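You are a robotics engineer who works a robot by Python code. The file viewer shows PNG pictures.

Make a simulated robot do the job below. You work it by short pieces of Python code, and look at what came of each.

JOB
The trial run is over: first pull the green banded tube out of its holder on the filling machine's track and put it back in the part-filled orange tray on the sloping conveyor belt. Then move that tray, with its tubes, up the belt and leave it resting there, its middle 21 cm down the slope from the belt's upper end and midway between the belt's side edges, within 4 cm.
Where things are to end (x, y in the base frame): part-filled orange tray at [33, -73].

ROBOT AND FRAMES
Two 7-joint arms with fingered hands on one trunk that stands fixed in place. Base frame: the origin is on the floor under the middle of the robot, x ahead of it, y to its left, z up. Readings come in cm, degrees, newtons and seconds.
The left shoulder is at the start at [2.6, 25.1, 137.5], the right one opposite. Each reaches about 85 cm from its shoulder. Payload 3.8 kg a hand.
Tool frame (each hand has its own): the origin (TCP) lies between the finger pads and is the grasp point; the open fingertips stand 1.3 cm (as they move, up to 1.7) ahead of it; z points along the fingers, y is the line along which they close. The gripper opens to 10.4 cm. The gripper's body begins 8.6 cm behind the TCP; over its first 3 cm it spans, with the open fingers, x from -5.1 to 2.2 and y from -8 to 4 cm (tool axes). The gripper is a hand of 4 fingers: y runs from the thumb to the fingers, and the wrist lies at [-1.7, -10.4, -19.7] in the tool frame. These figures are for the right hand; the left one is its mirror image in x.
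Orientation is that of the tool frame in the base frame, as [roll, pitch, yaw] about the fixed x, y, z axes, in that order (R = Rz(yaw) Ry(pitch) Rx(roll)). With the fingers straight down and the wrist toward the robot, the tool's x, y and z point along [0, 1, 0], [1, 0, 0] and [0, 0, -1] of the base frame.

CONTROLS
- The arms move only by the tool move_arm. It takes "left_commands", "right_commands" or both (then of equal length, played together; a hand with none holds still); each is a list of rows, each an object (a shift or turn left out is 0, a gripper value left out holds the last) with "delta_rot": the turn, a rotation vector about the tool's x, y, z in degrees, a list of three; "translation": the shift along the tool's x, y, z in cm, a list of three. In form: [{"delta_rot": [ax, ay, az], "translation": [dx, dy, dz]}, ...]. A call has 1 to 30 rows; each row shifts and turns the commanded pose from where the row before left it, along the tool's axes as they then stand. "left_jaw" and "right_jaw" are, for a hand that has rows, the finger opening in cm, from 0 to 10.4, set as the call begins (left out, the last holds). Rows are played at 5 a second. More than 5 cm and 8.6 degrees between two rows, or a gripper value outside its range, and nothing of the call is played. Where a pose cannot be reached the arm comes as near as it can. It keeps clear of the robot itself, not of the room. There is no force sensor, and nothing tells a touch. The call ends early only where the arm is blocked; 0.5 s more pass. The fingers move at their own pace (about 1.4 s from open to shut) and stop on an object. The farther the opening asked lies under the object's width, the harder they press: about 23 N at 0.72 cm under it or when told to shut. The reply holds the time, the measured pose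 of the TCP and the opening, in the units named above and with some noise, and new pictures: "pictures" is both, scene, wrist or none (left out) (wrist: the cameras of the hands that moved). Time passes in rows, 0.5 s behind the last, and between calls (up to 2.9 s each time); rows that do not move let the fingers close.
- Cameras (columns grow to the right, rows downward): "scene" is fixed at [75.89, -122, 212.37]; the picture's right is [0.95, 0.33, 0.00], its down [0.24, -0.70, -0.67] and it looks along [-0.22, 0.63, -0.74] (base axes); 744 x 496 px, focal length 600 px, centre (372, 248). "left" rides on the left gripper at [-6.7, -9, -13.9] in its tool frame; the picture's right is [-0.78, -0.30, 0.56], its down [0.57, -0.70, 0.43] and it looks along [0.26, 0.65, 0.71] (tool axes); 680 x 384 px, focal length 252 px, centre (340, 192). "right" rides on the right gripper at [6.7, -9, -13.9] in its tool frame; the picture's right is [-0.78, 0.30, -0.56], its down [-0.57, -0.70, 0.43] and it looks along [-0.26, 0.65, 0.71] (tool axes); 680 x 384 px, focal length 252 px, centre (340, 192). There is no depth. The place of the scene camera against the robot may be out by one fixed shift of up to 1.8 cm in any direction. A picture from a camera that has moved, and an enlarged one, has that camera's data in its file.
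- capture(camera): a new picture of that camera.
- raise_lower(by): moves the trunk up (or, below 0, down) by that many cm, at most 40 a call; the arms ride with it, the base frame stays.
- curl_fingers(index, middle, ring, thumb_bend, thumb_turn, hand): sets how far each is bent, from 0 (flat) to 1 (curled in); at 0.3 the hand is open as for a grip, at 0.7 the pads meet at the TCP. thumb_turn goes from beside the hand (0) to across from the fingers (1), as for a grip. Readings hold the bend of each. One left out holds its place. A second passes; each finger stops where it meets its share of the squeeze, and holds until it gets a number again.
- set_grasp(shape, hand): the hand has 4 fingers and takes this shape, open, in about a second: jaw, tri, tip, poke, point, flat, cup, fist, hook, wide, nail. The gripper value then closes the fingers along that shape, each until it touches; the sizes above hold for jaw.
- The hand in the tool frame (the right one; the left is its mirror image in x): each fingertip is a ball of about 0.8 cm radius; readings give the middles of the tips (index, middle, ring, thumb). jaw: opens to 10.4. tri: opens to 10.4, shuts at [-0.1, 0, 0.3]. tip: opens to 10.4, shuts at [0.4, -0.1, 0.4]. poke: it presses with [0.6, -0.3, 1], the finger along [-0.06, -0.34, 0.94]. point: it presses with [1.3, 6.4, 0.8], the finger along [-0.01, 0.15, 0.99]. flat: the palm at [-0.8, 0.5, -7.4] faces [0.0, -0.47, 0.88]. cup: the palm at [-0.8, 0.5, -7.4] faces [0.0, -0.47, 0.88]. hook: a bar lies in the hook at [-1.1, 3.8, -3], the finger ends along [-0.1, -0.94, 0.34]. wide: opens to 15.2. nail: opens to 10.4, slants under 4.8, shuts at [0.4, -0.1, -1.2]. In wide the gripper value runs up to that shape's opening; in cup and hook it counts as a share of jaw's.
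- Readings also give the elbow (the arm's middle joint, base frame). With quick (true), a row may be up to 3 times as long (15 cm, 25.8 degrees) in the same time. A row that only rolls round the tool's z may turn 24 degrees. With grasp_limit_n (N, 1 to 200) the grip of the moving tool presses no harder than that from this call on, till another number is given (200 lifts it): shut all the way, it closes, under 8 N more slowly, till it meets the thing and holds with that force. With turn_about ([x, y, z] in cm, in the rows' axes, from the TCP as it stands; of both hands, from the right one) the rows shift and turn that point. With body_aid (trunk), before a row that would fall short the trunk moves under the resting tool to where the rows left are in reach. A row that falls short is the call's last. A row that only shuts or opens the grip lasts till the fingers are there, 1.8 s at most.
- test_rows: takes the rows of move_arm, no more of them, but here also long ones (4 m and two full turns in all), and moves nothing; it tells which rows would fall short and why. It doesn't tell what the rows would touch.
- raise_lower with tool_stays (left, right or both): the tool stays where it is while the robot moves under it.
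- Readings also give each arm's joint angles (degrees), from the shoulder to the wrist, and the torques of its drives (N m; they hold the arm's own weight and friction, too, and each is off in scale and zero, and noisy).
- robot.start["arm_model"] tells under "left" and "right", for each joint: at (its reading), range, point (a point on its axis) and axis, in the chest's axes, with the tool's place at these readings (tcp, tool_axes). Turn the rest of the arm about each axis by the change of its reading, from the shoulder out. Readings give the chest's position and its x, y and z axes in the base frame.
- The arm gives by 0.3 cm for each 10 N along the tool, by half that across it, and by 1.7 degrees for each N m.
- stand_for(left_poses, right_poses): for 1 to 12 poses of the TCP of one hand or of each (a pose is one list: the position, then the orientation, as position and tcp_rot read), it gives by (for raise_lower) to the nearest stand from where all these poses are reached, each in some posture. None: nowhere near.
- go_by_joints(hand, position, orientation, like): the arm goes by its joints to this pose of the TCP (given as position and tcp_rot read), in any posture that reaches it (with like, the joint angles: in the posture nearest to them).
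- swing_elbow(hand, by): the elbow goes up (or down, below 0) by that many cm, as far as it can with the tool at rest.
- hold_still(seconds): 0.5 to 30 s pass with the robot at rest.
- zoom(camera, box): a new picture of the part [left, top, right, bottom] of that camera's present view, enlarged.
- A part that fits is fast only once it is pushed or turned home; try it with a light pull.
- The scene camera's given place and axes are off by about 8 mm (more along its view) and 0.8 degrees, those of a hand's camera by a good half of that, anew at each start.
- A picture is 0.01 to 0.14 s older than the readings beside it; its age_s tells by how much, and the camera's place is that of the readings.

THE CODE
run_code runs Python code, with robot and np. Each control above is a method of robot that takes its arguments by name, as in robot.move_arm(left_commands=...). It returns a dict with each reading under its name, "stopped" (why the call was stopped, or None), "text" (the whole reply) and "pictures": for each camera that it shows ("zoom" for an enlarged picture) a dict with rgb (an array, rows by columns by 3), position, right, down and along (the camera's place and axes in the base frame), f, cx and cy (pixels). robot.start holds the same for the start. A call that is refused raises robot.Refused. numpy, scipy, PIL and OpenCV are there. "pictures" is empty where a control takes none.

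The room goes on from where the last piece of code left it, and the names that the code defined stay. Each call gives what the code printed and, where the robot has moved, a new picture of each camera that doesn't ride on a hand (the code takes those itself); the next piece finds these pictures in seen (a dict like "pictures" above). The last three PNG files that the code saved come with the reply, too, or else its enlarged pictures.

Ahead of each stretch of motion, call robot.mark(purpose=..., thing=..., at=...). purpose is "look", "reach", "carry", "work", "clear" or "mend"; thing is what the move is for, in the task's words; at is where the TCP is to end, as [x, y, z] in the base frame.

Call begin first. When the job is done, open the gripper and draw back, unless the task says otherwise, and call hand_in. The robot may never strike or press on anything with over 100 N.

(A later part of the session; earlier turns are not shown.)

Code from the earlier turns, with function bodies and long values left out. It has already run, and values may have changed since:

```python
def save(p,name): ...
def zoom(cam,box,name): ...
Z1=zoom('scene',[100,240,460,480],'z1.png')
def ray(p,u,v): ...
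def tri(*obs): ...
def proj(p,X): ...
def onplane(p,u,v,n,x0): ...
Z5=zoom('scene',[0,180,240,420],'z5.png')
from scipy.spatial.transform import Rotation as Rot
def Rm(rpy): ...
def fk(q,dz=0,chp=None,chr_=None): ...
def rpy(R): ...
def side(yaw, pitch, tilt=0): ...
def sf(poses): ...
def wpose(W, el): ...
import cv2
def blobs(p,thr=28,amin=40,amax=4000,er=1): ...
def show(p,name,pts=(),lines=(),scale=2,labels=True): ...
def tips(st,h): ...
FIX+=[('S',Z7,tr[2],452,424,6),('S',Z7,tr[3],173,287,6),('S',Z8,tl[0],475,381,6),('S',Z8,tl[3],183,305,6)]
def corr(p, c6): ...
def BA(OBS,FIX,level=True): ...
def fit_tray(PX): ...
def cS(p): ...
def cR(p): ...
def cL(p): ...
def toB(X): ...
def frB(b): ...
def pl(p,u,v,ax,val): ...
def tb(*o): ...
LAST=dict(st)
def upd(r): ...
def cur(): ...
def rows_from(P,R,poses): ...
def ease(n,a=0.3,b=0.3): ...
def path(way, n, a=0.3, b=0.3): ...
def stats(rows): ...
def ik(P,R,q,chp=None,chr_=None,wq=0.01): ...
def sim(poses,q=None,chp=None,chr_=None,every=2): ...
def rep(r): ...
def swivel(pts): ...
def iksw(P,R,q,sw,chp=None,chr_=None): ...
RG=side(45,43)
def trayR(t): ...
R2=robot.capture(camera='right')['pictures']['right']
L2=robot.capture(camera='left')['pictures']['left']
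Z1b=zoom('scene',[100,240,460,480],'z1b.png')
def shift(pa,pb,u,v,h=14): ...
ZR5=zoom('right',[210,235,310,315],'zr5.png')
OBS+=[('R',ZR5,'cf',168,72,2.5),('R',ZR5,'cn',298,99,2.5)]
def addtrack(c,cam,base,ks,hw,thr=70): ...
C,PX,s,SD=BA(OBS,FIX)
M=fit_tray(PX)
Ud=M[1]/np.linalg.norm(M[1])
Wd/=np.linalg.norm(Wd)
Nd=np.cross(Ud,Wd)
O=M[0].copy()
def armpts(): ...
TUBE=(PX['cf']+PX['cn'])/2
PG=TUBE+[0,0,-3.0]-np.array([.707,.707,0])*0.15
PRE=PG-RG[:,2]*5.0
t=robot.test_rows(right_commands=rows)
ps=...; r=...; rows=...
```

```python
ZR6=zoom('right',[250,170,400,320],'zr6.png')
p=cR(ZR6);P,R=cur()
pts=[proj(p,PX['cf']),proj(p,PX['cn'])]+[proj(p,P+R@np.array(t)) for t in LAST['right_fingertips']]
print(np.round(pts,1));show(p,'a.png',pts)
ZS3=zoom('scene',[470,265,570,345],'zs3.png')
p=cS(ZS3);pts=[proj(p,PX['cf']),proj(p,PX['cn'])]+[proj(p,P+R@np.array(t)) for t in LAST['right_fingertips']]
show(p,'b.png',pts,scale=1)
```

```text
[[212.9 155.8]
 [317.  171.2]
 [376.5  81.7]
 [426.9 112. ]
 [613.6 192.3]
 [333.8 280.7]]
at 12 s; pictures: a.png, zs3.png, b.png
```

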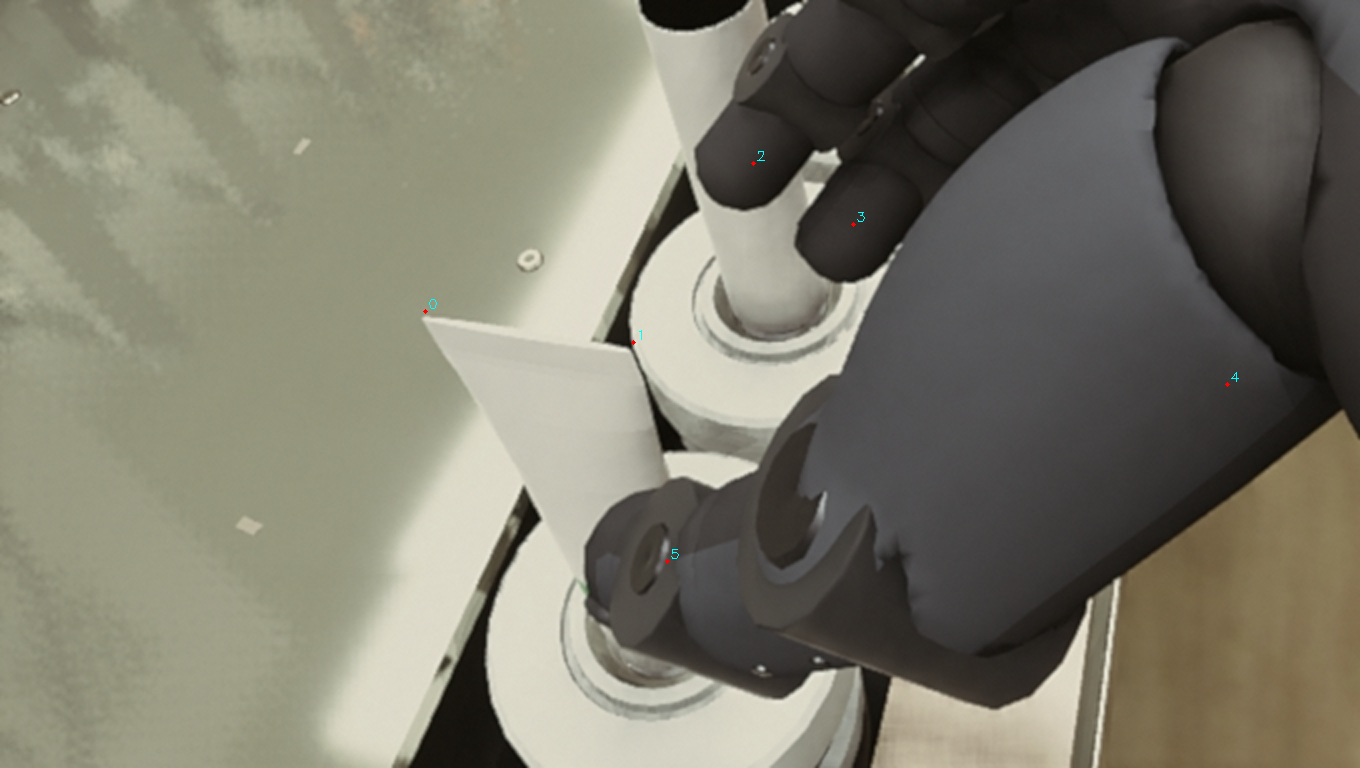

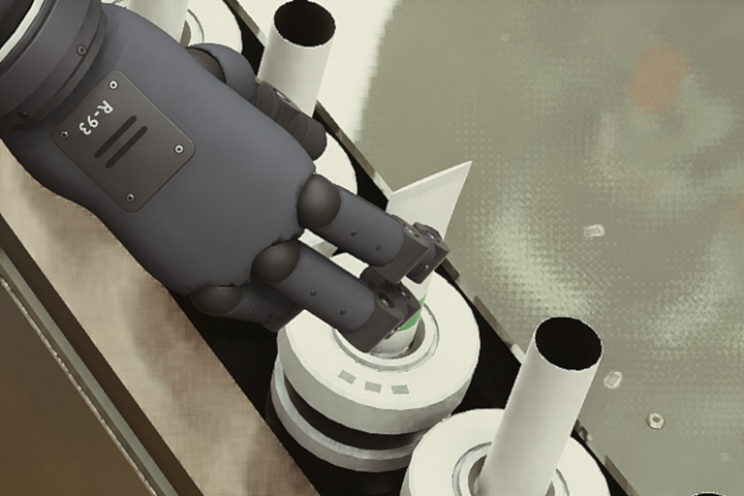

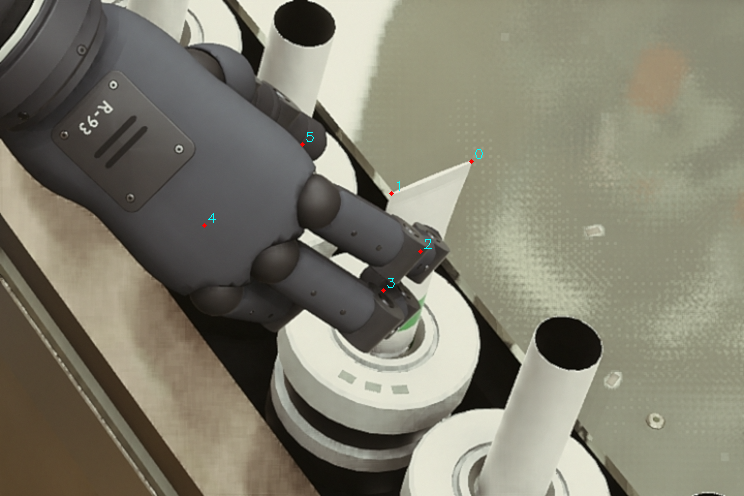

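```python
PG=TUBE+[0,0,-3.05]-np.array([.707,.707,0])*0.12+RG[:,1]*0.08
ps=path([cur(),(PG,RG)],5);rows=rows_from(*cur(),ps);print(stats(rows))
r=robot.move_arm(right_commands=rows);upd(r);print(r['right_position'],r['right_tcp_rot'],r['stopped'],PG)
Z=[{'translation':[0,0,0],'delta_rot':[0,0,0]}]
if not r['stopped'] and np.linalg.norm(np.array(r['right_position'])-PG)<0.4:
    r=robot.move_arm(right_commands=Z,right_jaw=0,grasp_limit_n=12,pictures='wrist');rep(r)
    R4=r['pictures']['right']
ZR7=zoom('right',[260,160,420,320],'zr7.png')
ZS4=zoom('scene',[470,265,570,345],'zs4.png')
```

```text
(5, np.float64(1.26), np.float64(0.04))
[81.9, -29.86, 101.43] [179.9, -47.0, 45.2] None [ 81.89440974 -29.84282473 101.41329173]
stopped: None
t 15.5
right_position [81.91, -29.89, 101.43]
right_tcp_rot [179.9, -47.0, 45.0]
right_grip_width 0.75
right_fingertips [[0.71, 0.73, 0.39], [-1.1, 1.2, 0.4], [-3.03, -0.71, -5.35], [0.02, -1.73, 0.31]]
right_bend [0.69, 0.68, 0.95, 0.64, 1.0]
right_joint angles [111.6, 35.0, -117.1, 60.6, 70.2, -29.8, 108.3]
right_joint torques [17.86, -1.66, 6.53, -2.9, -0.36, 0.68, 0.06]
right_elbow [34.58, -41.44, 118.54]
chest position [5.71, -0.13, 113.58]
chest axes [[0.9896, 0.0002, -0.1438], [0.0, 1.0, 0.0011], [0.1438, -0.0011, 0.9896]]
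left_position [36.28, -5.23, 117.19]
at 16 s; pictures: scene, zr7.png, zs4.png
```

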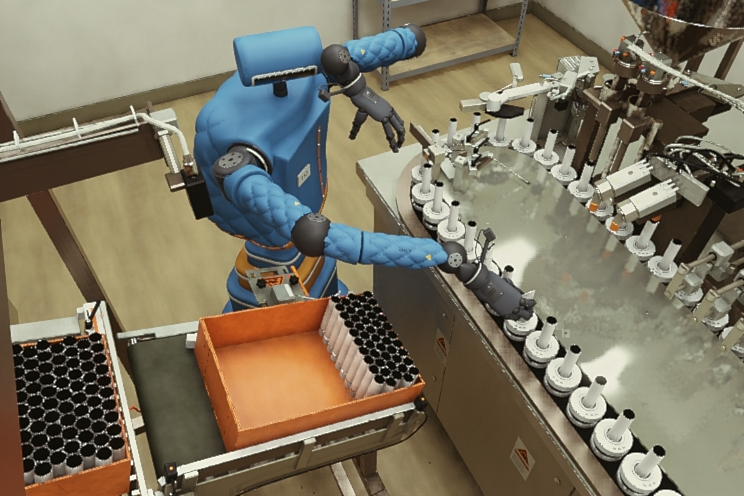

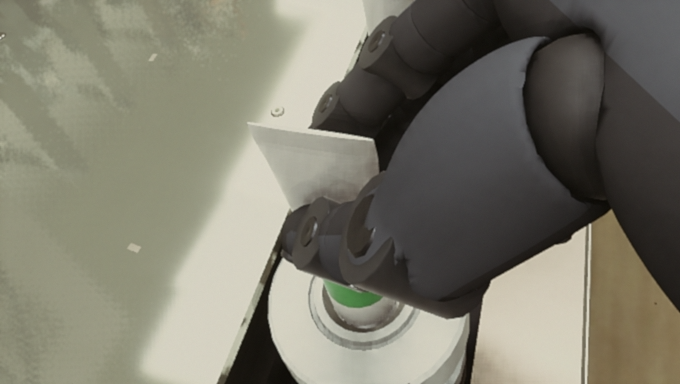

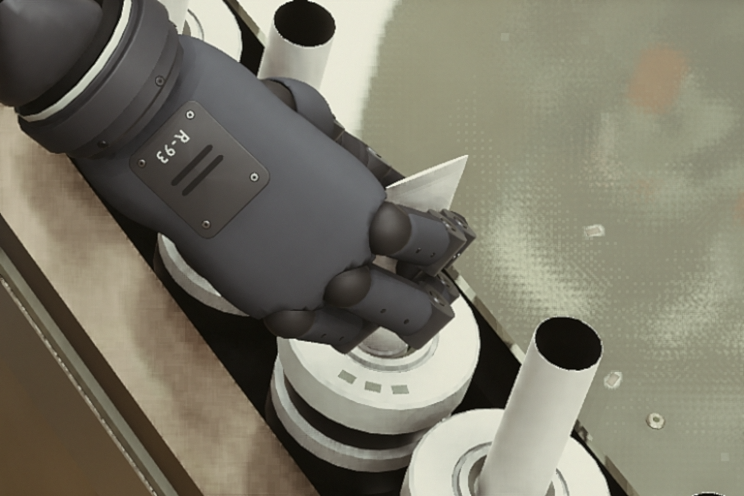

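```python
P,R=cur();PL=P+[0,0,6.5]
robot.mark(purpose='work',thing='green banded tube, out of its holder',at=[float(x) for x in PL])
ps=path([(P,R),(PL,R)],8,a=0.5,b=0.25);rows=rows_from(P,R,ps);print(stats(rows))
r=robot.move_arm(right_commands=rows,pictures='wrist');rep(r)
ZR8=zoom('right',[260,180,420,384],'zr8.png')
ZS5=zoom('scene',[460,250,580,345],'zs5.png')
ZL5=zoom('left',[360,0,470,80],'zl5.png')
```

```text
(8, np.float64(1.11), np.float64(0.0))
stopped: None
t 17.5
right_position [82.03, -29.85, 107.93]
right_tcp_rot [-179.9, -46.9, 45.0]
right_grip_width 0.77
right_fingertips [[0.65, 0.84, 0.49], [-1.13, 1.02, 0.37], [-3.05, -0.46, -6.31], [-0.01, -1.43, 0.27]]
right_bend [0.7, 0.69, 1.0, 0.65, 1.0]
right_joint angles [115.9, 34.8, -112.7, 58.8, 77.4, -36.4, 98.8]
right_joint torques [18.82, -1.12, 6.84, -3.05, -0.39, 0.95, 0.09]
right_elbow [34.5, -40.9, 121.15]
chest position [5.72, -0.14, 113.58]
chest axes [[0.9896, 0.0002, -0.1439], [0.0, 1.0, 0.0011], [0.1439, -0.0011, 0.9896]]
left_position [36.28, -5.29, 117.28]
at 18 s; pictures: scene, zr8.png, zs5.png, zl5.png
```

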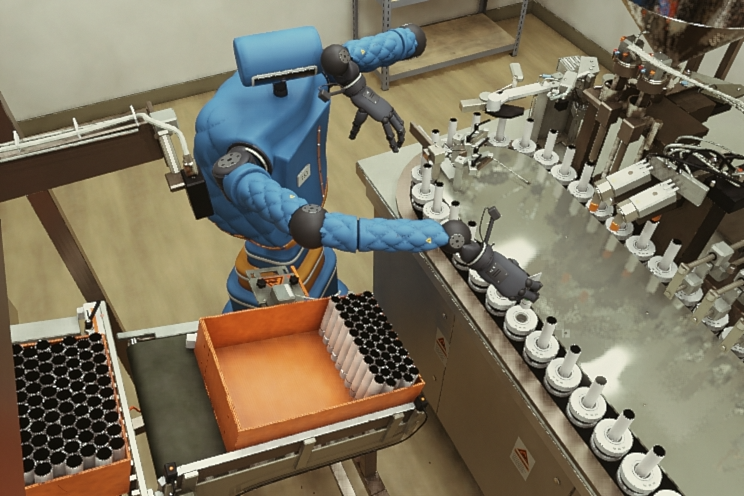

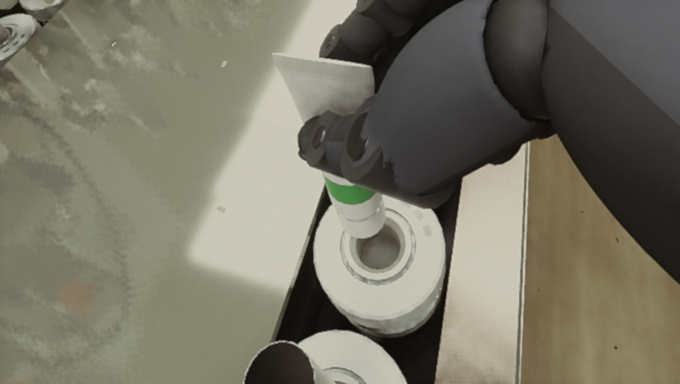

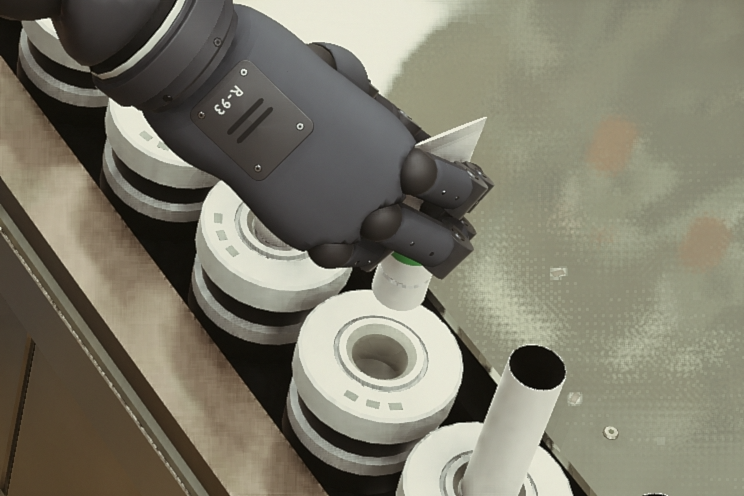

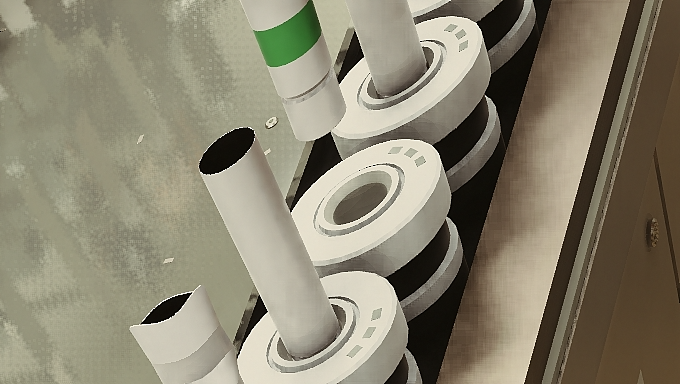

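```python
P,R=cur()
cf=tri((cR(ZR8),272,53),(cS(ZS5),487,117));cn=tri((cR(ZR8),374,66),(cS(ZS5),416,146));print(cf,cn)
bot=tri((cR(ZR8),364,219),(cS(ZS5),398,290),(cL(ZL5),320,127));print(bot)
top=(cf[0]+cn[0])/2;ax=top-bot[0];print(top,np.linalg.norm(ax),ax/np.linalg.norm(ax))
ax/=np.linalg.norm(ax)
def circ(c,ax,r,n=20):
    a=np.cross(ax,[1,0,0]);a/=np.linalg.norm(a);b=np.cross(ax,a);return [c+r*(a*np.cos(t)+b*np.sin(t)) for t in np.linspace(0,2*np.pi,n,endpoint=False)]
for nm,p in (('a',cR(ZR8)),('b',cS(ZS5)),('c',cL(ZL5))):
    show(p,nm+'.png',[proj(p,x) for x in circ(bot[0],ax,1.1)+circ(bot[0]+ax*3.7,ax,1.18)],labels=False)
```

```text
(array([ 83.08, -28.34, 110.82]), [0.04, 0.04]) (array([ 80.52, -30.87, 110.78]), [0.05, 0.05])
(array([ 81.77, -29.27,  99.41]), [0.1, 0.06, 0.06])
[ 81.8   -29.605 110.8  ] 11.394964896830531 [ 0.00263274 -0.02939895  0.99956429]
at 18 s; pictures: a.png, b.png, c.png
```

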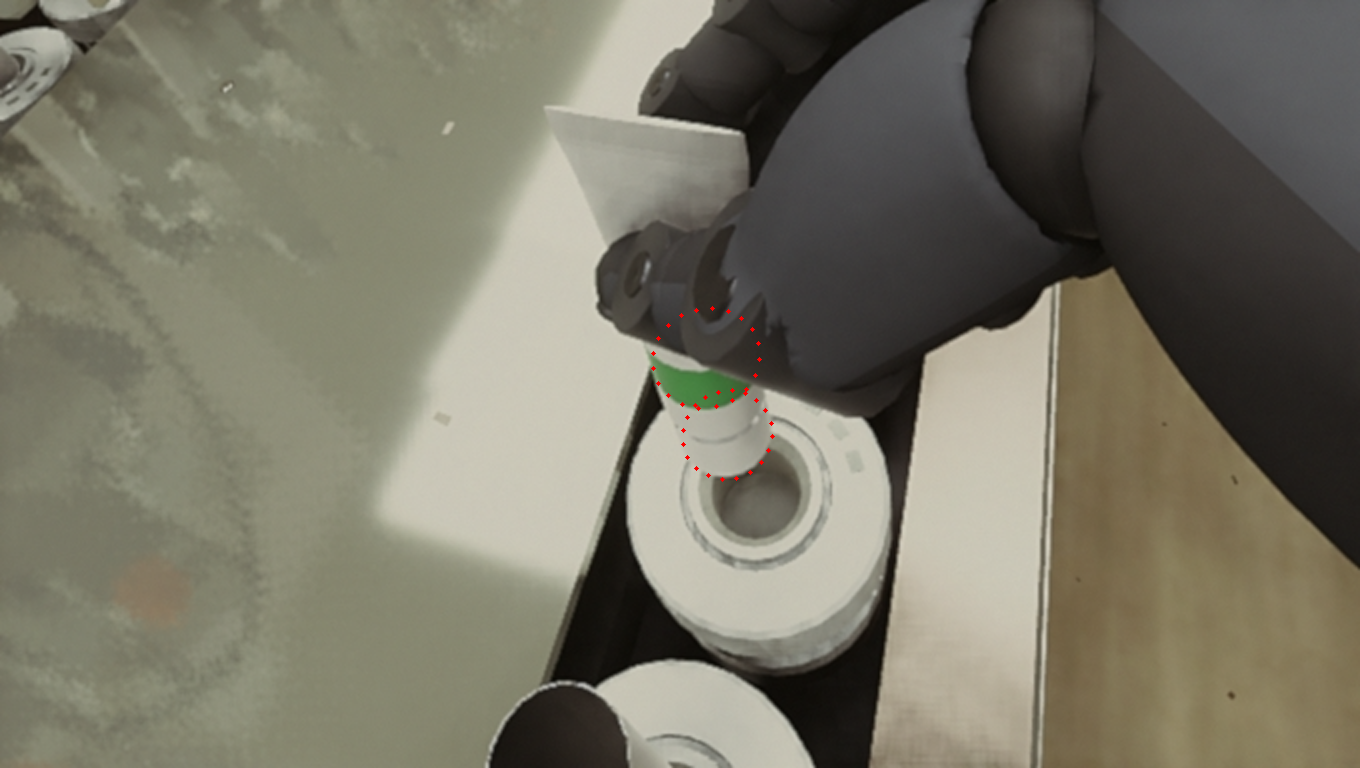

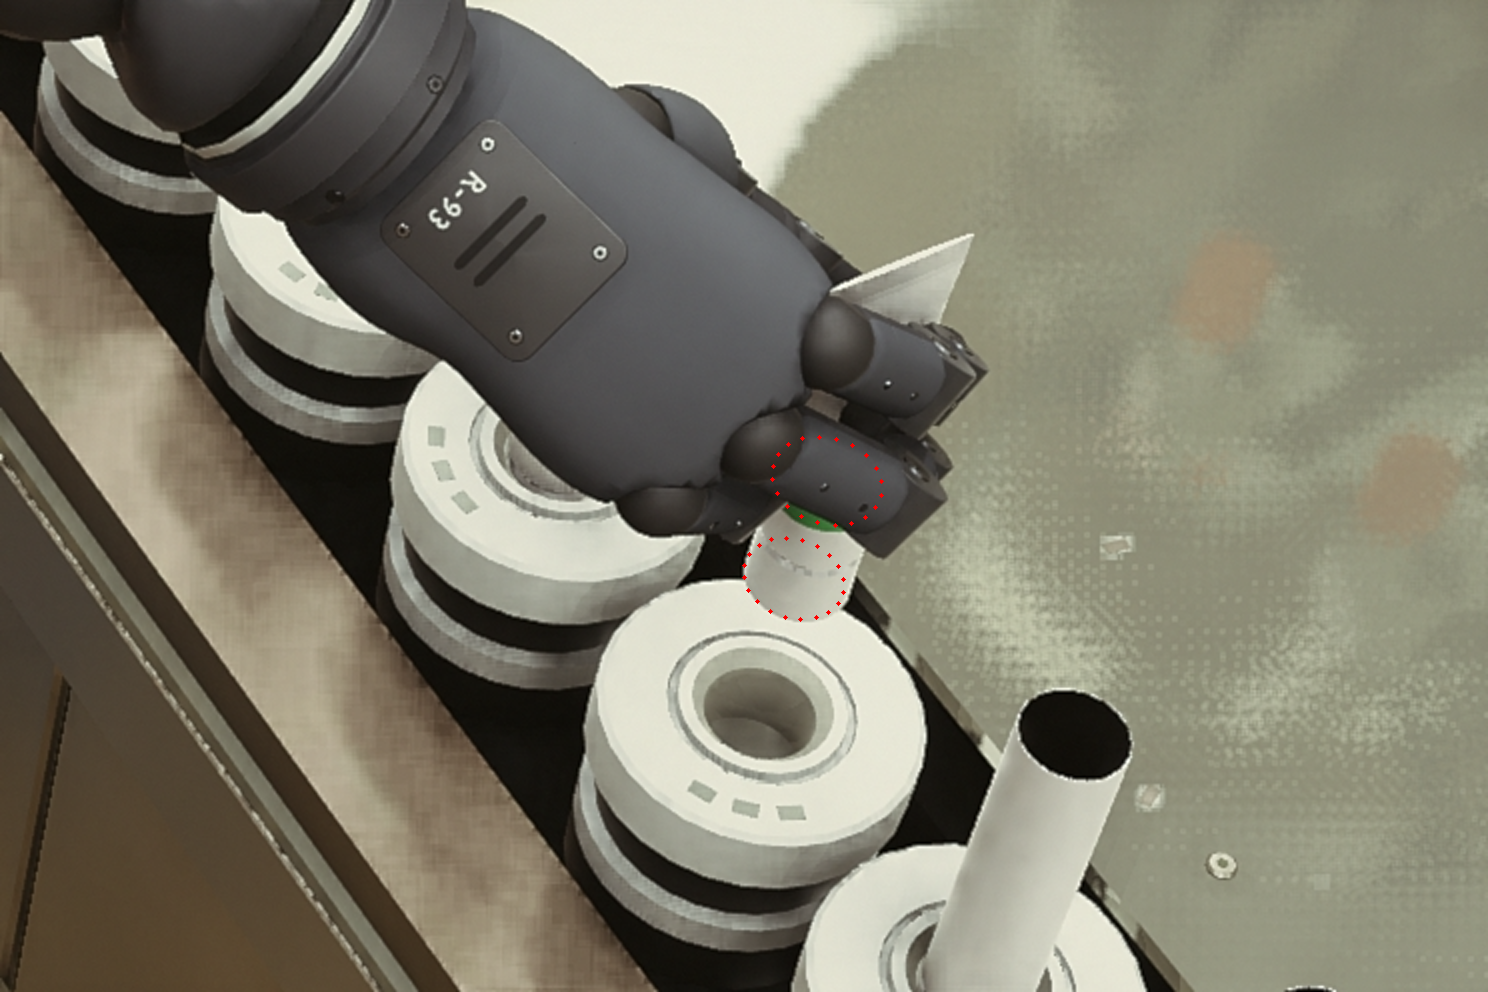

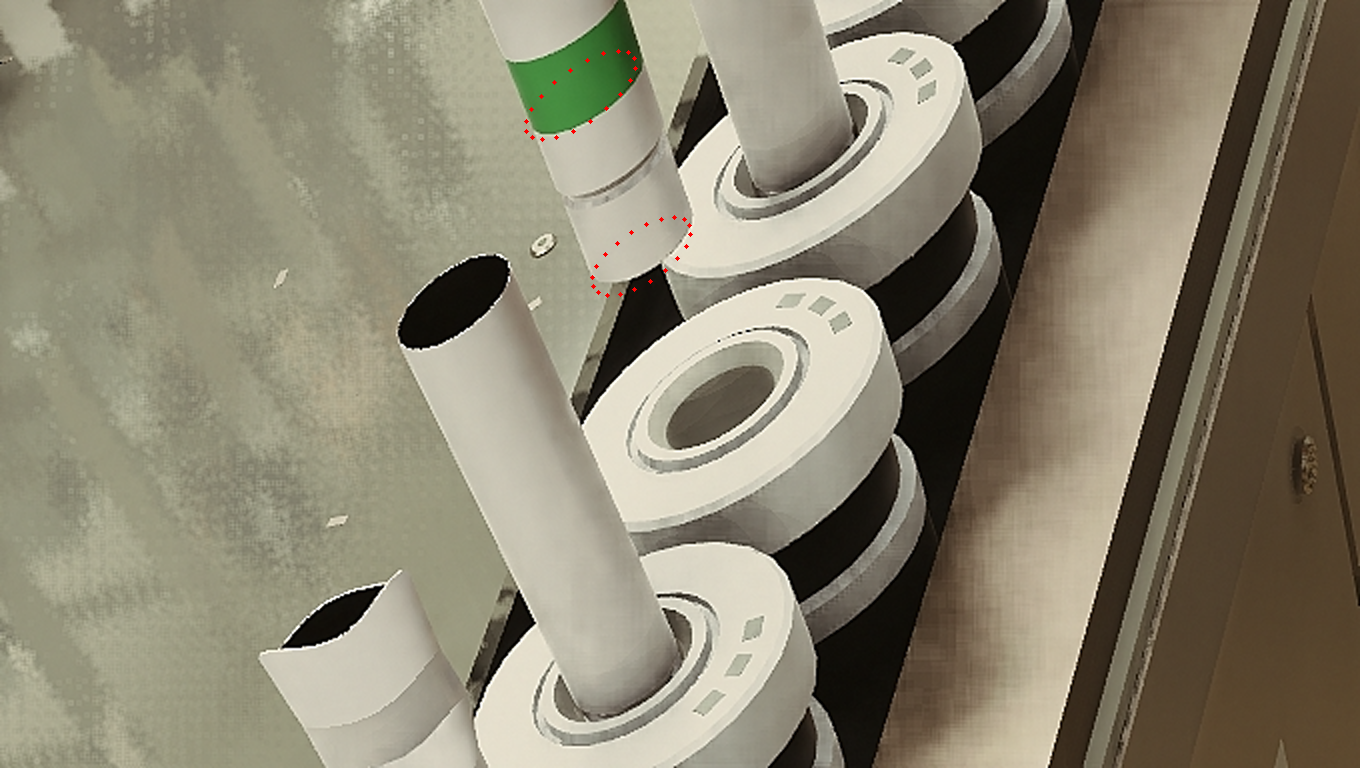

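```python
P,R=cur()
BOT=R.T@(np.array([81.77,-29.27,99.5])-P);TAX=R.T@ax;TOPt=R.T@(top-P);print(BOT,TAX,TOPt)
CRt=R.T@(cf[0]-cn[0]);CRt-=TAX*(CRt@TAX);CRt/=np.linalg.norm(CRt)
# check of the min-norm guess against what the arm did
ps=path([(np.array([72.85,-38.48,110.46]),RG),(PG,RG)],8)+path([(PG,RG),(P,RG)],4)
sim(ps,q=[126.8,56.3,-116.2,81.8,74.8,-39.8,98.1],every=7);print(LAST['right_joint angles'])
def place_pose(u,w,n,lean):
    # tube bottom at belt coords; top leaning uphill by lean degrees
    a=np.radians(lean);axd=Nd*np.cos(a)+Ud*np.sin(a);cd=-(Ud*np.cos(a)-Nd*np.sin(a))
    A=np.c_[axd,cd,np.cross(axd,cd)];B=np.c_[TAX,CRt,np.cross(TAX,CRt)];Rr=A@B.T
    return frB([u,w,n])-Rr@BOT,Rr
def boxd(b,lo,hi): return np.linalg.norm(np.maximum(np.maximum(np.array(lo)-b,b-np.array(hi)),0))
def obst(du=0): return {'far':([-1.7+du,-1.5,-12],[37.4+du,-1.1,-1.1]),'up':([36.6+du,-1.5,-12],[37.4+du,24.6,-1.1]),'tubes':([-1.2+du,-1.2,-12],[9.5+du,24.2,0]),'box':([8,-22,-15],[22,-6,-4])}
def clear(pts,du=0):
    out={}
    for a,b,rad in ((pts[1],pts[3],5.5),(pts[3],pts[5],4.8)):
        for t in np.linspace(0,1,12):
            x=toB(a+(b-a)*t)
            for k,(lo,hi) in obst(du).items(): out[k]=min(out.get(k,99),boxd(x,lo,hi)-rad)
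    return {k:round(float(v),1) for k,v in out.items()}
def sim2(poses,q=None,chp=None,chr_=None,every=3):
    q=np.array(LAST['right_joint angles'] if q is None else q)
    chp=np.array(LAST['chest position']) if chp is None else chp; chr_=np.array(LAST['chest axes']).T if chr_ is None else chr_
    for i,(P,R) in enumerate(poses):
        q,e=ik(P,R,q,chp,chr_);pts=fk(q,chp=chp,chr_=chr_)[2]
        if i%every==0 or i==len(poses)-1: print(i,P.round(0),q.round(0),round(e,2),'E',pts[3].round(0),'W',pts[5].round(0),clear(pts))
    return q
pitch=np.linalg.norm(M[2]);rowp=np.linalg.norm(M[1])
WG=5.5*pitch;UG=5*rowp
PP,RP=place_pose(UG+0.25,WG,-11.1,6);PA,RA=place_pose(UG+3.5,WG,-5,9);PB,RB=place_pose(UG+1,WG-1,3.5,14)
print(PP,rpy(RP))
way=[(P,R),(np.array([70,-41,114.5]),R),(PB,RB),(PA,RA),(PP,RP)]
q=sim2(path(way,22))
print('tray');q=sim2(path([(PP,RP),(frB([22,13,6]),RP),(frB([36.9,11.6,3]),trayR(30)),(frB([36.9,11.6,-3.6]),trayR(30)),(frB([48.7,11.6,-3.6]),trayR(30))],24),q=q)
```

```text
[-6.00066079 -0.58362735  5.92624242] [ 0.71691211  0.02143365 -0.696834  ] [ 2.10281295 -0.33928427 -1.952662  ]
0 [ 73.3 -38.  110. ] [ 126.   55. -116.   81.   75.  -39.   99.] err 0.0 elbow [ 26. -50. 122.] wrist [ 55. -42. 122.]
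7 [ 81.9 -29.8 101.4] [ 111.   35. -116.   60.   70.  -30.  107.] err 0.0 elbow [ 35. -41. 118.] wrist [ 64. -33. 114.]
11 [ 82.  -29.8 107.9] [ 116.   34. -113.   57.   79.  -36.   98.] err 0.0 elbow [ 35. -41. 121.] wrist [ 64. -33. 120.]
[115.9, 34.8, -112.7, 58.8, 77.4, -36.4, 98.8]
[ 48.73507538 -59.64146815 104.67371217] [178.83922889 -34.09750413  45.97772671]
0 [ 82. -30. 108.] [ 116.   35. -112.   58.   78.  -36.   97.] 0.0 E [ 34. -41. 121.] W [ 63. -34. 120.] {'far': 11.0, 'up': 22.7, 'tubes': 10.8, 'box': 7.4}
3 [ 78. -34. 111.] [ 121.   44. -113.   69.   77.  -39.   97.] 0.0 E [ 31. -46. 122.] W [ 60. -37. 123.] {'far': 10.4, 'up': 17.9, 'tubes': 11.3, 'box': 7.2}
6 [ 71. -40. 114.] [ 129.   59. -113.   82.   79.  -44.   92.] 0.0 E [ 24. -51. 122.] W [ 53. -44. 126.] {'far': 8.6, 'up': 11.1, 'tubes': 12.8, 'box': 6.2}
9 [ 63. -47. 117.] [ 137.   75. -110.   92.   82.  -53.   81.] 0.0 E [ 17. -55. 120.] W [ 45. -50. 129.] {'far': 6.8, 'up': 6.9, 'tubes': 15.5, 'box': 5.3}
12 [ 54. -53. 118.] [ 145.   89. -105.   96.   85.  -67.   68.] 0.0 E [ 10. -57. 116.] W [ 36. -56. 131.] {'far': 6.2, 'up': 6.3, 'tubes': 20.2, 'box': 5.2}
15 [ 49. -59. 117.] [ 148.   96. -102.   93.   86.  -74.   56.] 0.0 E [  8. -57. 113.] W [ 31. -61. 131.] {'far': 5.2, 'up': 5.2, 'tubes': 23.2, 'box': 5.3}
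18 [ 48. -61. 108.] [ 143.  103. -108.   98.   82.  -67.   52.] 0.0 E [  5. -57. 110.] W [ 31. -62. 123.] {'far': 1.4, 'up': 1.8, 'tubes': 18.8, 'box': 5.7}
21 [ 49. -60. 105.] [ 141.  103. -112.  101.   79.  -62.   54.] 0.0 E [  5. -57. 109.] W [ 32. -61. 120.] {'far': 0.2, 'up': 1.5, 'tubes': 15.4, 'box': 5.8}
tray
0 [ 49. -60. 105.] [ 141.  103. -111.  100.   79.  -63.   54.] 0.0 E [  5. -57. 109.] W [ 32. -61. 120.] {'far': 0.3, 'up': 1.5, 'tubes': 15.9, 'box': 5.8}
3 [ 45. -62. 112.] [ 146.  101. -102.   94.   83.  -77.   48.] 0.0 E [  6. -57. 110.] W [ 29. -64. 128.] {'far': 3.3, 'up': 3.3, 'tubes': 23.3, 'box': 5.6}
6 [ 41. -66. 117.] [150. 101. -94.  90.  80. -87.  44.] 0.0 E [  6. -57. 111.] W [ 25. -66. 132.] {'far': 5.3, 'up': 5.3, 'tubes': 27.4, 'box': 5.7}
9 [ 38. -68. 117.] [148. 103. -91. 103.  59. -96.  65.] 0.0 E [  5. -57. 110.] W [ 24. -60. 132.] {'far': 7.4, 'up': 7.4, 'tubes': 26.9, 'box': 6.0}
12 [ 35. -71. 118.] [ 143.   98.  -94.  109.   34. -115.   91.] 0.0 E [  6. -57. 112.] W [ 29. -54. 132.] {'far': 7.7, 'up': 7.7, 'tubes': 22.6, 'box': 5.7}
15 [ 33. -73. 118.] [  37.  110.  -15.  103.   48. -115.  125.] 0.01 E [  5. -56. 124.] W [ 34. -54. 130.] {'far': 12.0, 'up': 12.0, 'tubes': 20.6, 'box': 9.8}
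18 [ 30. -76. 112.] [  45.  114.  -36.  106.   50. -106.  135.] 0.01 E [  2. -55. 124.] W [ 32. -57. 124.] {'far': 7.9, 'up': 8.7, 'tubes': 16.6, 'box': 10.6}
21 [ 24. -82. 114.] [ 52. 123. -47. 100.  52. -93. 127.] 0.0 E [ -2. -53. 126.] W [ 26. -63. 126.] {'far': 7.9, 'up': 7.9, 'tubes': 23.7, 'box': 12.2}
23 [ 22. -83. 115.] [ 53. 125. -48.  97.  52. -89. 123.] 0.0 E [ -3. -53. 127.] W [ 25. -65. 127.] {'far': 8.6, 'up': 8.6, 'tubes': 26.6, 'box': 12.4}
at 18 s; pictures: none, as the robot has not moved
```

```python
for up in (18,24):
  for sw in (-32,):
    chp_=np.array([1.0+(24-up)*0.1,-0.15,113.5+up]);chr2=Rot.from_euler('y',1.1+(24-up)*0.17,degrees=True).as_matrix()
    Ps=np.array([73,-38.5,111+up]);q,e,pts=iksw(Ps,R,np.array([83,52,-46,81,53,-65,82.]),sw,chp_,chr2);print('up',up,sw,q.round(0),e)
    q=sim2(path([(Ps,R),(PB,RB),(PA,RA),(PP,RP)],18),q=q,chp=chp_,chr_=chr2)
    print('tray');q=sim2(path([(PP,RP),(frB([22,13,6]),RP),(frB([36.9,11.6,3]),trayR(30)),(frB([36.9,11.6,-3.6]),trayR(30)),(frB([48.7,11.6,-3.6]),trayR(30))],24),q=q,chp=chp_,chr_=chr2)
```

```text
up 18 -32 [ 81.  45. -50.  67.  54. -61.  76.] 5.604947034420737e-13
0 [ 72. -39. 129.] [ 81.  46. -50.  69.  54. -61.  77.] 0.0 E [ 27. -47. 129.] W [ 54. -42. 141.] {'far': 16.1, 'up': 19.1, 'tubes': 20.2, 'box': 17.1}
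3 [ 66. -43. 128.] [ 74.  60. -47.  84.  60. -62.  79.] 0.0 E [ 21. -52. 128.] W [ 48. -47. 141.] {'far': 13.5, 'up': 14.0, 'tubes': 23.0, 'box': 16.3}
6 [ 58. -49. 126.] [ 64.  80. -46.  96.  71. -52.  77.] 0.0 E [ 11. -56. 130.] W [ 39. -53. 138.] {'far': 15.4, 'up': 15.4, 'tubes': 26.3, 'box': 19.8}
9 [ 52. -55. 121.] [ 57.  95. -53.  99.  83. -37.  70.] 0.01 E [  4. -57. 133.] W [ 34. -58. 134.] {'far': 16.6, 'up': 16.6, 'tubes': 25.2, 'box': 22.9}
12 [ 48. -60. 115.] [ 53. 100. -63.  95.  93. -26.  55.] 0.01 E [  2. -57. 134.] W [ 31. -62. 129.] {'far': 12.0, 'up': 12.0, 'tubes': 23.2, 'box': 19.2}
15 [ 48. -60. 107.] [ 49.  95. -68.  92.  81. -19.  63.] 0.01 E [  4. -57. 132.] W [ 32. -62. 122.] {'far': 6.2, 'up': 7.0, 'tubes': 17.3, 'box': 13.0}
17 [ 49. -60. 105.] [ 48.  92. -69.  91.  74. -19.  69.] 0.0 E [  5. -57. 131.] W [ 32. -61. 120.] {'far': 5.0, 'up': 6.3, 'tubes': 15.4, 'box': 11.3}
tray
0 [ 49. -60. 105.] [ 48.  93. -69.  91.  76. -19.  67.] 0.0 E [  5. -57. 132.] W [ 32. -61. 120.] {'far': 5.3, 'up': 6.6, 'tubes': 15.9, 'box': 11.8}
3 [ 45. -62. 112.] [ 53. 102. -66.  94.  95. -25.  51.] 0.01 E [  1. -57. 135.] W [ 29. -64. 128.] {'far': 10.6, 'up': 10.5, 'tubes': 23.8, 'box': 18.7}
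6 [ 41. -66. 117.] [ 56. 110. -67.  95. 103. -29.  44.] 0.01 E [ -3. -56. 137.] W [ 25. -66. 132.] {'far': 13.3, 'up': 13.1, 'tubes': 30.0, 'box': 23.6}
9 [ 38. -68. 117.] [ 59. 114. -68. 109.  56. -43. 102.] 0.02 E [ -5. -55. 138.] W [ 24. -60. 132.] {'far': 14.6, 'up': 14.6, 'tubes': 28.5, 'box': 22.3}
12 [ 35. -71. 118.] [ 58. 105. -62. 113.  39. -86. 131.] 0.01 E [ -0. -57. 136.] W [ 29. -54. 132.] {'far': 16.2, 'up': 16.6, 'tubes': 23.5, 'box': 20.2}
15 [ 33. -73. 118.] [  58.   94.  -60.  104.   35. -111.  140.] 0.0 E [  5. -57. 133.] W [ 34. -54. 130.] {'far': 15.0, 'up': 15.1, 'tubes': 20.6, 'box': 19.3}
18 [ 30. -76. 112.] [  52.   96.  -67.  101.   36. -102.  150.] 0.0 E [  4. -57. 133.] W [ 32. -57. 124.] {'far': 8.8, 'up': 10.3, 'tubes': 16.6, 'box': 13.5}
21 [ 24. -82. 114.] [ 52. 106. -71.  99.  38. -89. 147.] 0.0 E [ -1. -57. 136.] W [ 26. -63. 126.] {'far': 8.3, 'up': 8.3, 'tubes': 23.7, 'box': 17.0}
23 [ 22. -83. 115.] [ 52. 109. -72.  98.  39. -86. 144.] 0.0 E [ -2. -56. 137.] W [ 25. -65. 127.] {'far': 9.0, 'up': 8.9, 'tubes': 26.6, 'box': 19.3}
up 24 -32 [ 81.  44. -50.  65.  54. -60.  75.] 5.625672132480023e-11
0 [ 72. -39. 135.] [ 81.  45. -50.  66.  55. -61.  76.] 0.0 E [ 27. -46. 135.] W [ 54. -42. 147.] {'far': 21.8, 'up': 23.6, 'tubes': 25.9, 'box': 23.2}
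3 [ 66. -43. 133.] [ 73.  60. -48.  83.  59. -60.  79.] 0.0 E [ 21. -52. 134.] W [ 48. -47. 145.] {'far': 18.5, 'up': 18.6, 'tubes': 28.0, 'box': 21.8}
6 [ 58. -49. 129.] [ 60.  79. -48.  95.  68. -48.  79.] 0.0 E [ 11. -56. 135.] W [ 40. -52. 141.] {'far': 19.7, 'up': 19.7, 'tubes': 29.5, 'box': 25.1}
9 [ 52. -54. 123.] [ 51.  93. -56.  98.  77. -30.  74.] 0.01 E [  4. -57. 138.] W [ 34. -57. 135.] {'far': 19.3, 'up': 19.3, 'tubes': 26.2, 'box': 24.8}
12 [ 48. -60. 115.] [ 46.  96. -65.  92.  90. -17.  58.] 0.02 E [  3. -57. 139.] W [ 31. -62. 129.] {'far': 12.6, 'up': 12.7, 'tubes': 23.3, 'box': 19.4}
15 [ 48. -60. 107.] [ 42.  89. -69.  86.  76. -12.  67.] 0.03 E [  6. -57. 136.] W [ 32. -62. 122.] {'far': 6.4, 'up': 7.6, 'tubes': 17.4, 'box': 13.1}
17 [ 49. -60. 105.] [ 41.  86. -69.  85.  67. -12.  74.] 0.01 E [  7. -57. 135.] W [ 32. -61. 120.] {'far': 5.1, 'up': 7.0, 'tubes': 15.4, 'box': 11.3}
tray
0 [ 49. -60. 105.] [ 41.  87. -69.  85.  68. -12.  73.] 0.0 E [  6. -57. 135.] W [ 32. -61. 120.] {'far': 5.4, 'up': 7.2, 'tubes': 15.9, 'box': 11.8}
3 [ 45. -62. 112.] [ 44.  98. -68.  91.  92. -16.  52.] 0.03 E [  2. -57. 140.] W [ 29. -64. 128.] {'far': 10.8, 'up': 10.5, 'tubes': 23.8, 'box': 18.7}
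6 [ 41. -66. 117.] [ 48. 106. -70.  93. 104. -18.  43.] 0.01 E [ -1. -57. 143.] W [ 25. -66. 132.] {'far': 13.3, 'up': 13.1, 'tubes': 30.0, 'box': 23.6}
9 [ 38. -68. 117.] [ 61. 110. -79. 107.  44. -39. 111.] 0.02 E [ -4. -56. 142.] W [ 24. -60. 132.] {'far': 14.6, 'up': 14.6, 'tubes': 28.5, 'box': 22.3}
12 [ 35. -71. 118.] [ 62. 101. -76. 111.  33. -83. 138.] 0.01 E [  0. -57. 140.] W [ 29. -54. 132.] {'far': 16.2, 'up': 17.1, 'tubes': 23.5, 'box': 20.2}
15 [ 33. -73. 118.] [  63.   91.  -75.  102.   34. -106.  148.] 0.0 E [  5. -57. 137.] W [ 34. -54. 130.] {'far': 15.9, 'up': 16.6, 'tubes': 20.6, 'box': 19.8}
18 [ 30. -76. 112.] [ 57.  90. -81.  96.  34. -98. 157.] 0.0 E [  5. -57. 137.] W [ 32. -57. 124.] {'far': 8.8, 'up': 11.0, 'tubes': 16.6, 'box': 13.5}
21 [ 24. -82. 114.] [ 56. 101. -83.  95.  35. -87. 153.] 0.0 E [  0. -57. 140.] W [ 26. -63. 126.] {'far': 8.3, 'up': 8.3, 'tubes': 23.7, 'box': 17.0}
23 [ 22. -83. 115.] [ 56. 104. -83.  94.  35. -84. 150.] 0.0 E [ -1. -57. 141.] W [ 25. -65. 127.] {'far': 9.0, 'up': 8.9, 'tubes': 26.6, 'box': 19.3}
at 18 s; pictures: none, as the robot has not moved
```

```python
# side plane of the frame post behind the belt, as the scene camera sees it
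pz=cS(Z5);o,d1=ray(pz,103,20);o,d2=ray(pz,250,305);NP=np.cross(d1,d2);NP/=np.linalg.norm(NP);NP*=np.sign(NP[0]);OP=o
print(NP,[round(float((np.array(e)-OP)@NP),1) for e in ((3.8,-57.1,139.7),(-5,-55,136),(-2,-56,135))])
robot.mark(purpose='carry',thing='green banded tube, to the orange tray',at=[float(x) for x in PP])
P,R=cur()
ps=path([(P,R),(np.array([72,-39.5,111.]),R)],7);rows=rows_from(P,R,ps);print(stats(rows))
r=robot.move_arm(right_commands=rows);upd(r);print(r['right_position'],r['right_elbow'],r['right_grip_width'],r['stopped'])
if not r['stopped']:
    r=robot.raise_lower(by=16);rep(r)
R5=robot.capture(camera='right')['pictures']['right'];save(R5,'r5.png')
ZR9=zoom('right',[260,180,420,384],'zr9.png')
```

```text
[ 0.58057211  0.81419483 -0.00477556] [10.5, 7.1, 8.1]
(7, np.float64(2.58), np.float64(0.0))
[71.8, -39.4, 111.02] [24.11, -51.27, 121.74] 0.77 None
stopped: None
t 21.8
right_position [71.96, -39.56, 126.89]
right_tcp_rot [-179.5, -46.9, 44.7]
right_grip_width 0.7
right_fingertips [[0.65, 0.84, 0.49], [-1.14, 1.01, 0.27], [-3.07, -0.39, -6.44], [-0.03, -1.44, 0.31]]
right_bend [0.7, 0.69, 1.0, 0.66, 1.0]
right_joint angles [85.3, 50.6, -57.5, 72.1, 58.9, -59.6, 80.0]
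right_joint torques [16.56, 1.03, 7.06, 1.2, -0.41, 1.04, 0.13]
right_elbow [25.96, -48.52, 127.91]
chest position [2.0, -0.1, 129.28]
chest axes [[0.9989, 0.0001, -0.0462], [0.0, 1.0, 0.0016], [0.0462, -0.0016, 0.9989]]
left_position [36.3, -5.3, 133.11]
at 22 s; pictures: scene, r5.png, zr9.png
```

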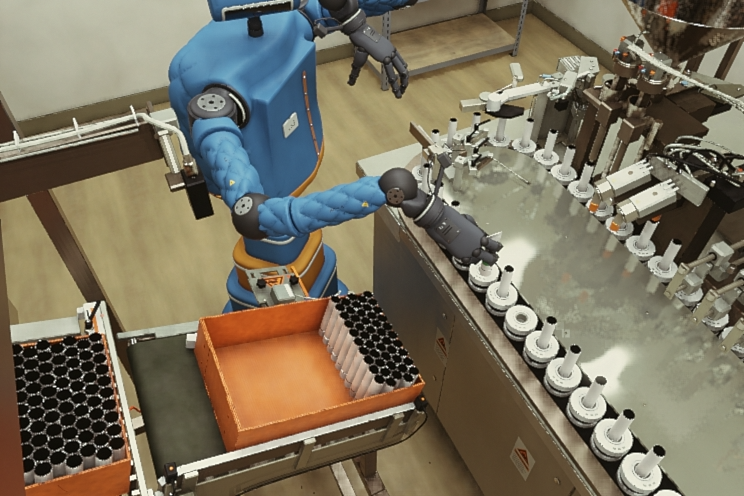

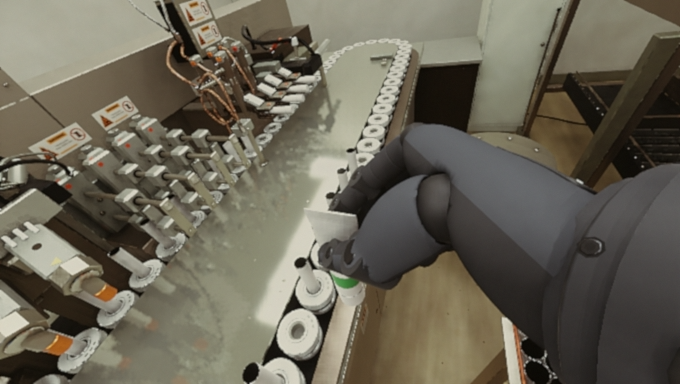

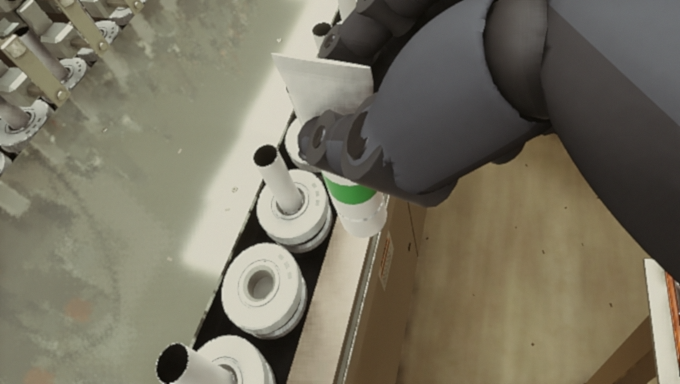

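```python
P,R=cur()
PB,RB=place_pose(UG+1.5,WG-0.8,3.0,14);PA,RA=place_pose(UG+2.6,WG,-3.5,10);PQ,RQ=place_pose(UG+1.6,WG,-9.3,7)
ps=path([(P,R),(PB,RB),(PA,RA),(PQ,RQ)],17,a=0.25,b=0.45);rows=rows_from(P,R,ps);print(stats(rows))
for p_,r_ in ps: print(toB(p_+r_@BOT).round(1),end=' ')
print();sim2(ps,every=4)
t=robot.test_rows(right_commands=rows);print(t['text'])
if 'every row is in reach' in t['text']:
    r=robot.move_arm(right_commands=rows,pictures='wrist');rep(r);R6=r['pictures']['right'];save(R6,'r6.png')
    print(clear(armpts()[2]))
    ZR10=zoom('right',[200,150,440,384],'zr10.png')
    ZS6=zoom('scene',[290,280,440,410],'zs6.png')
```

```text
(17, np.float64(4.0), np.float64(2.07))
[-12.8  14.9  19.5] [-10.5  14.4  18.7] [-7.3 13.9 17.5] [-3.6 13.2 15.8] [-0.2 12.7 14. ] [ 2.8 12.3 12.1] [ 5.4 12.1 10.2] [ 7.7 12.   8.2] [ 9.6 12.1  6.1] [11.2 12.3  4.1] [12.3 12.7  1.8] [12.9 13.1 -1.4] [12.8 13.3 -4.2] [12.5 13.3 -6.3] [12.2 13.3 -8. ] [12.  13.3 -9. ] [11.9 13.3 -9.3] 
0 [ 71. -40. 127.] [ 85.  52. -57.  72.  60. -59.  79.] 0.0 E [ 26. -49. 128.] W [ 53. -44. 139.] {'far': 14.4, 'up': 16.7, 'tubes': 20.3, 'box': 15.8}
4 [ 60. -48. 125.] [ 76.  76. -55.  93.  70. -55.  78.] 0.0 E [ 14. -56. 128.] W [ 42. -51. 138.] {'far': 13.2, 'up': 13.2, 'tubes': 24.7, 'box': 17.4}
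8 [ 51. -55. 121.] [ 70.  96. -61.  99.  85. -41.  67.] 0.0 E [  4. -57. 131.] W [ 33. -58. 134.] {'far': 15.3, 'up': 15.3, 'tubes': 25.3, 'box': 21.0}
12 [ 48. -60. 112.] [ 64.  99. -71.  95.  89. -29.  57.] 0.0 E [  2. -57. 131.] W [ 31. -62. 126.] {'far': 9.8, 'up': 9.9, 'tubes': 21.1, 'box': 17.1}
16 [ 48. -60. 107.] [ 61.  97. -76.  94.  83. -23.  60.] 0.0 E [  3. -57. 130.] W [ 32. -62. 122.] {'far': 6.2, 'up': 6.8, 'tubes': 17.5, 'box': 13.1}
every row is in reach
right fingertips at the last pose, as now bent (base frame): [[49.2, -60.2, 106.9], [48.3, -61.4, 106.0], [43.4, -64.2, 110.3], [47.2, -59.1, 106.6]]
stopped: None
t 25.7
right_position [48.03, -60.13, 106.79]
right_tcp_rot [178.6, -35.3, 46.1]
right_grip_width 0.7
right_fingertips [[0.65, 0.84, 0.49], [-1.14, 1.01, 0.27], [-3.07, -0.39, -6.44], [-0.03, -1.44, 0.31]]
right_bend [0.7, 0.69, 1.0, 0.66, 1.0]
right_joint angles [54.2, 97.8, -69.7, 95.3, 81.6, -22.1, 63.2]
right_joint torques [5.81, 9.16, 8.57, -1.47, 0.0, 0.96, 0.06]
right_elbow [3.05, -57.36, 131.18]
chest position [1.92, -0.18, 129.21]
chest axes [[0.999, 0.0001, -0.0448], [0.0, 1.0, 0.002], [0.0448, -0.002, 0.999]]
left_position [36.33, -5.22, 133.38]
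{'far': 6.3, 'up': 7.0, 'tubes': 17.6, 'box': 13.0}
at 26 s; pictures: scene, r6.png, zr10.png, zs6.png
```

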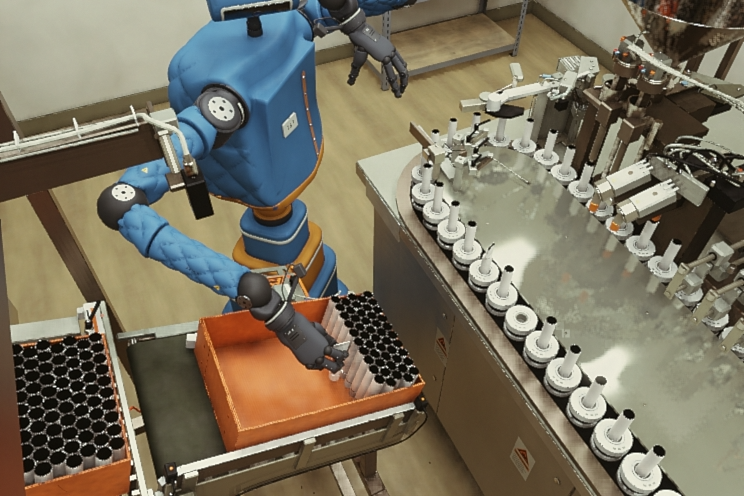

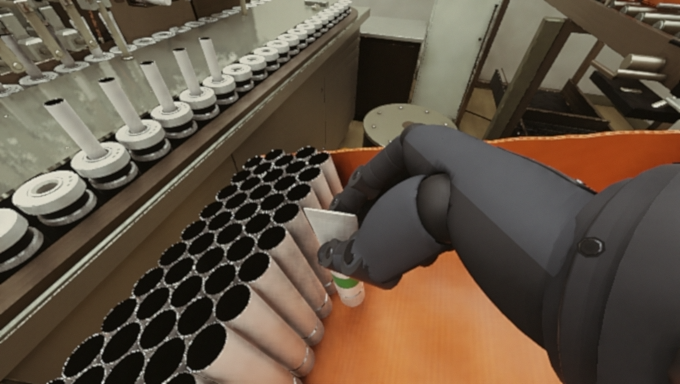

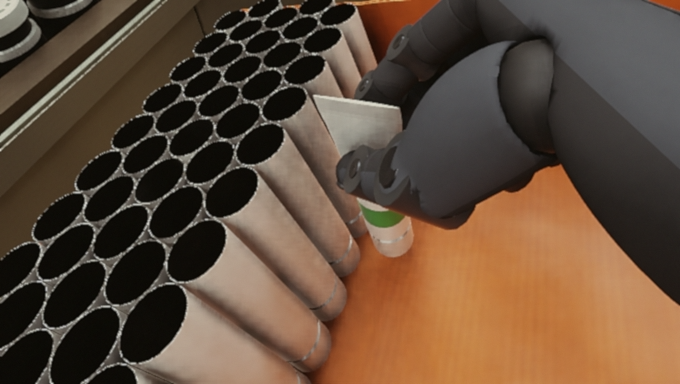

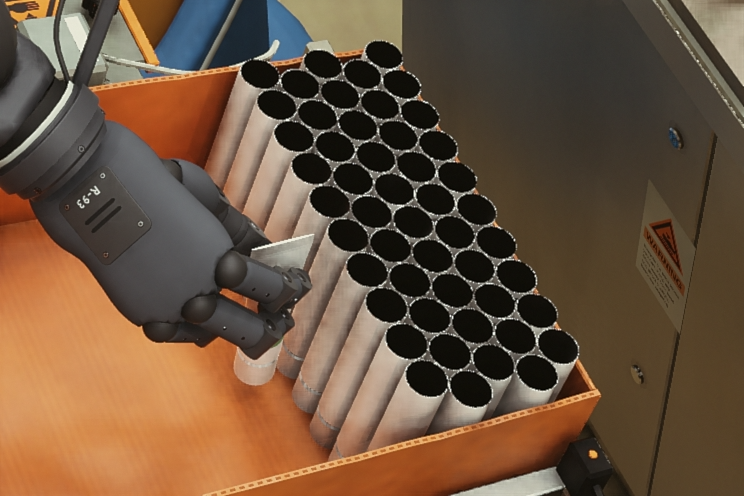

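```python
p=cR(ZR10);b=blobs(ZR10,30,150,6000,2);P,R=cur()
errs=[];new=[]
for i in range(5):
    for j in range(10):
        X=PX.get(('t',i,j));
        if X is None: continue
        uv=proj(p,X);d=np.linalg.norm(b[:,:2]-uv,axis=1);m=d.argmin()
        if d[m]<14:
            errs.append(toB(onplane(p,b[m,0],b[m,1],Nd,O))-toB(X));new.append(('R',ZR10,('t',i,j),b[m,0],b[m,1],1.5))
print(len(errs),np.mean(errs,0).round(2),np.std(errs,0).round(2))
OBS+=new
ft=tri((p,313,95),(cS(ZS6),314,234));fn=tri((p,399,107),(cS(ZS6),251,249));print(toB(ft[0]),toB(fn[0]),ft[1],fn[1],'pred top',toB(P+R@TOPt),'pred bottom',toB(P+R@BOT))
C,PX,s,SD=BA(OBS,FIX);print({c:v.round(2) for c,v in C.items()},np.sqrt(np.mean(s.fun**2)))
M=fit_tray(PX);print(M.round(3),np.linalg.norm(M[1:],axis=1),toB(M[0]))
Ud=M[1]/np.linalg.norm(M[1]);Wd=M[2]/np.linalg.norm(M[2]);Wd=Wd-Ud*(Ud@Wd);Wd/=np.linalg.norm(Wd);Nd=np.cross(Ud,Wd);BF=np.c_[Ud,Wd,Nd];O=M[0].copy()
pitch=np.linalg.norm(M[2]);rowp=np.linalg.norm(M[1]);WG=5.5*pitch;UG=5*rowp
for nm,pp in (('a',cR(ZR10)),('b',cS(ZS6))):
    pts=[]
    for j in (3,4,5,6): pts+=circ(frB([4*rowp,j*pitch,-11.3]),Nd,1.08)+circ(frB([4*rowp,j*pitch,0]),Nd,1.17)
    pts+=circ(P+R@BOT,R@TAX,1.08)+[P+R@TOPt]
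    show(pp,nm+'.png',[proj(pp,x) for x in pts],labels=False)
print(toB(P+R@BOT),UG,WG)
```

```text
35 [0.08 0.19 0.  ] [0.03 0.03 0.01]
[11.52091624 13.10723984  2.2929914 ] [15.05465352 12.9840813   1.91998637] [0.02, 0.02] [0.03, 0.03] pred top [13.26597204 13.09375807  1.89474577] pred bottom [11.84606735 13.12380252 -9.32069417]
{'S': array([-0.02, -0.91,  1.82,  0.07,  0.02, -0.65]), 'R': array([-0.04,  0.76, -0.26,  0.6 ,  0.38, -0.11]), 'L': array([ 0.37,  0.2 ,  0.1 , -0.11, -0.46,  0.09])} 0.3606544134378645
[[ 4.74610e+01 -4.17250e+01  1.03677e+02]
 [-1.39500e+00 -1.39000e+00  6.27000e-01]
 [ 1.71500e+00 -1.70400e+00 -8.00000e-03]] [2.06687423 2.41776673] [ 0.07167662  0.02120281 -0.13759097]
[11.82039554 13.04654889 -9.20378138] 10.33437114660191 13.297717029302088
at 26 s; pictures: a.png, b.png
```

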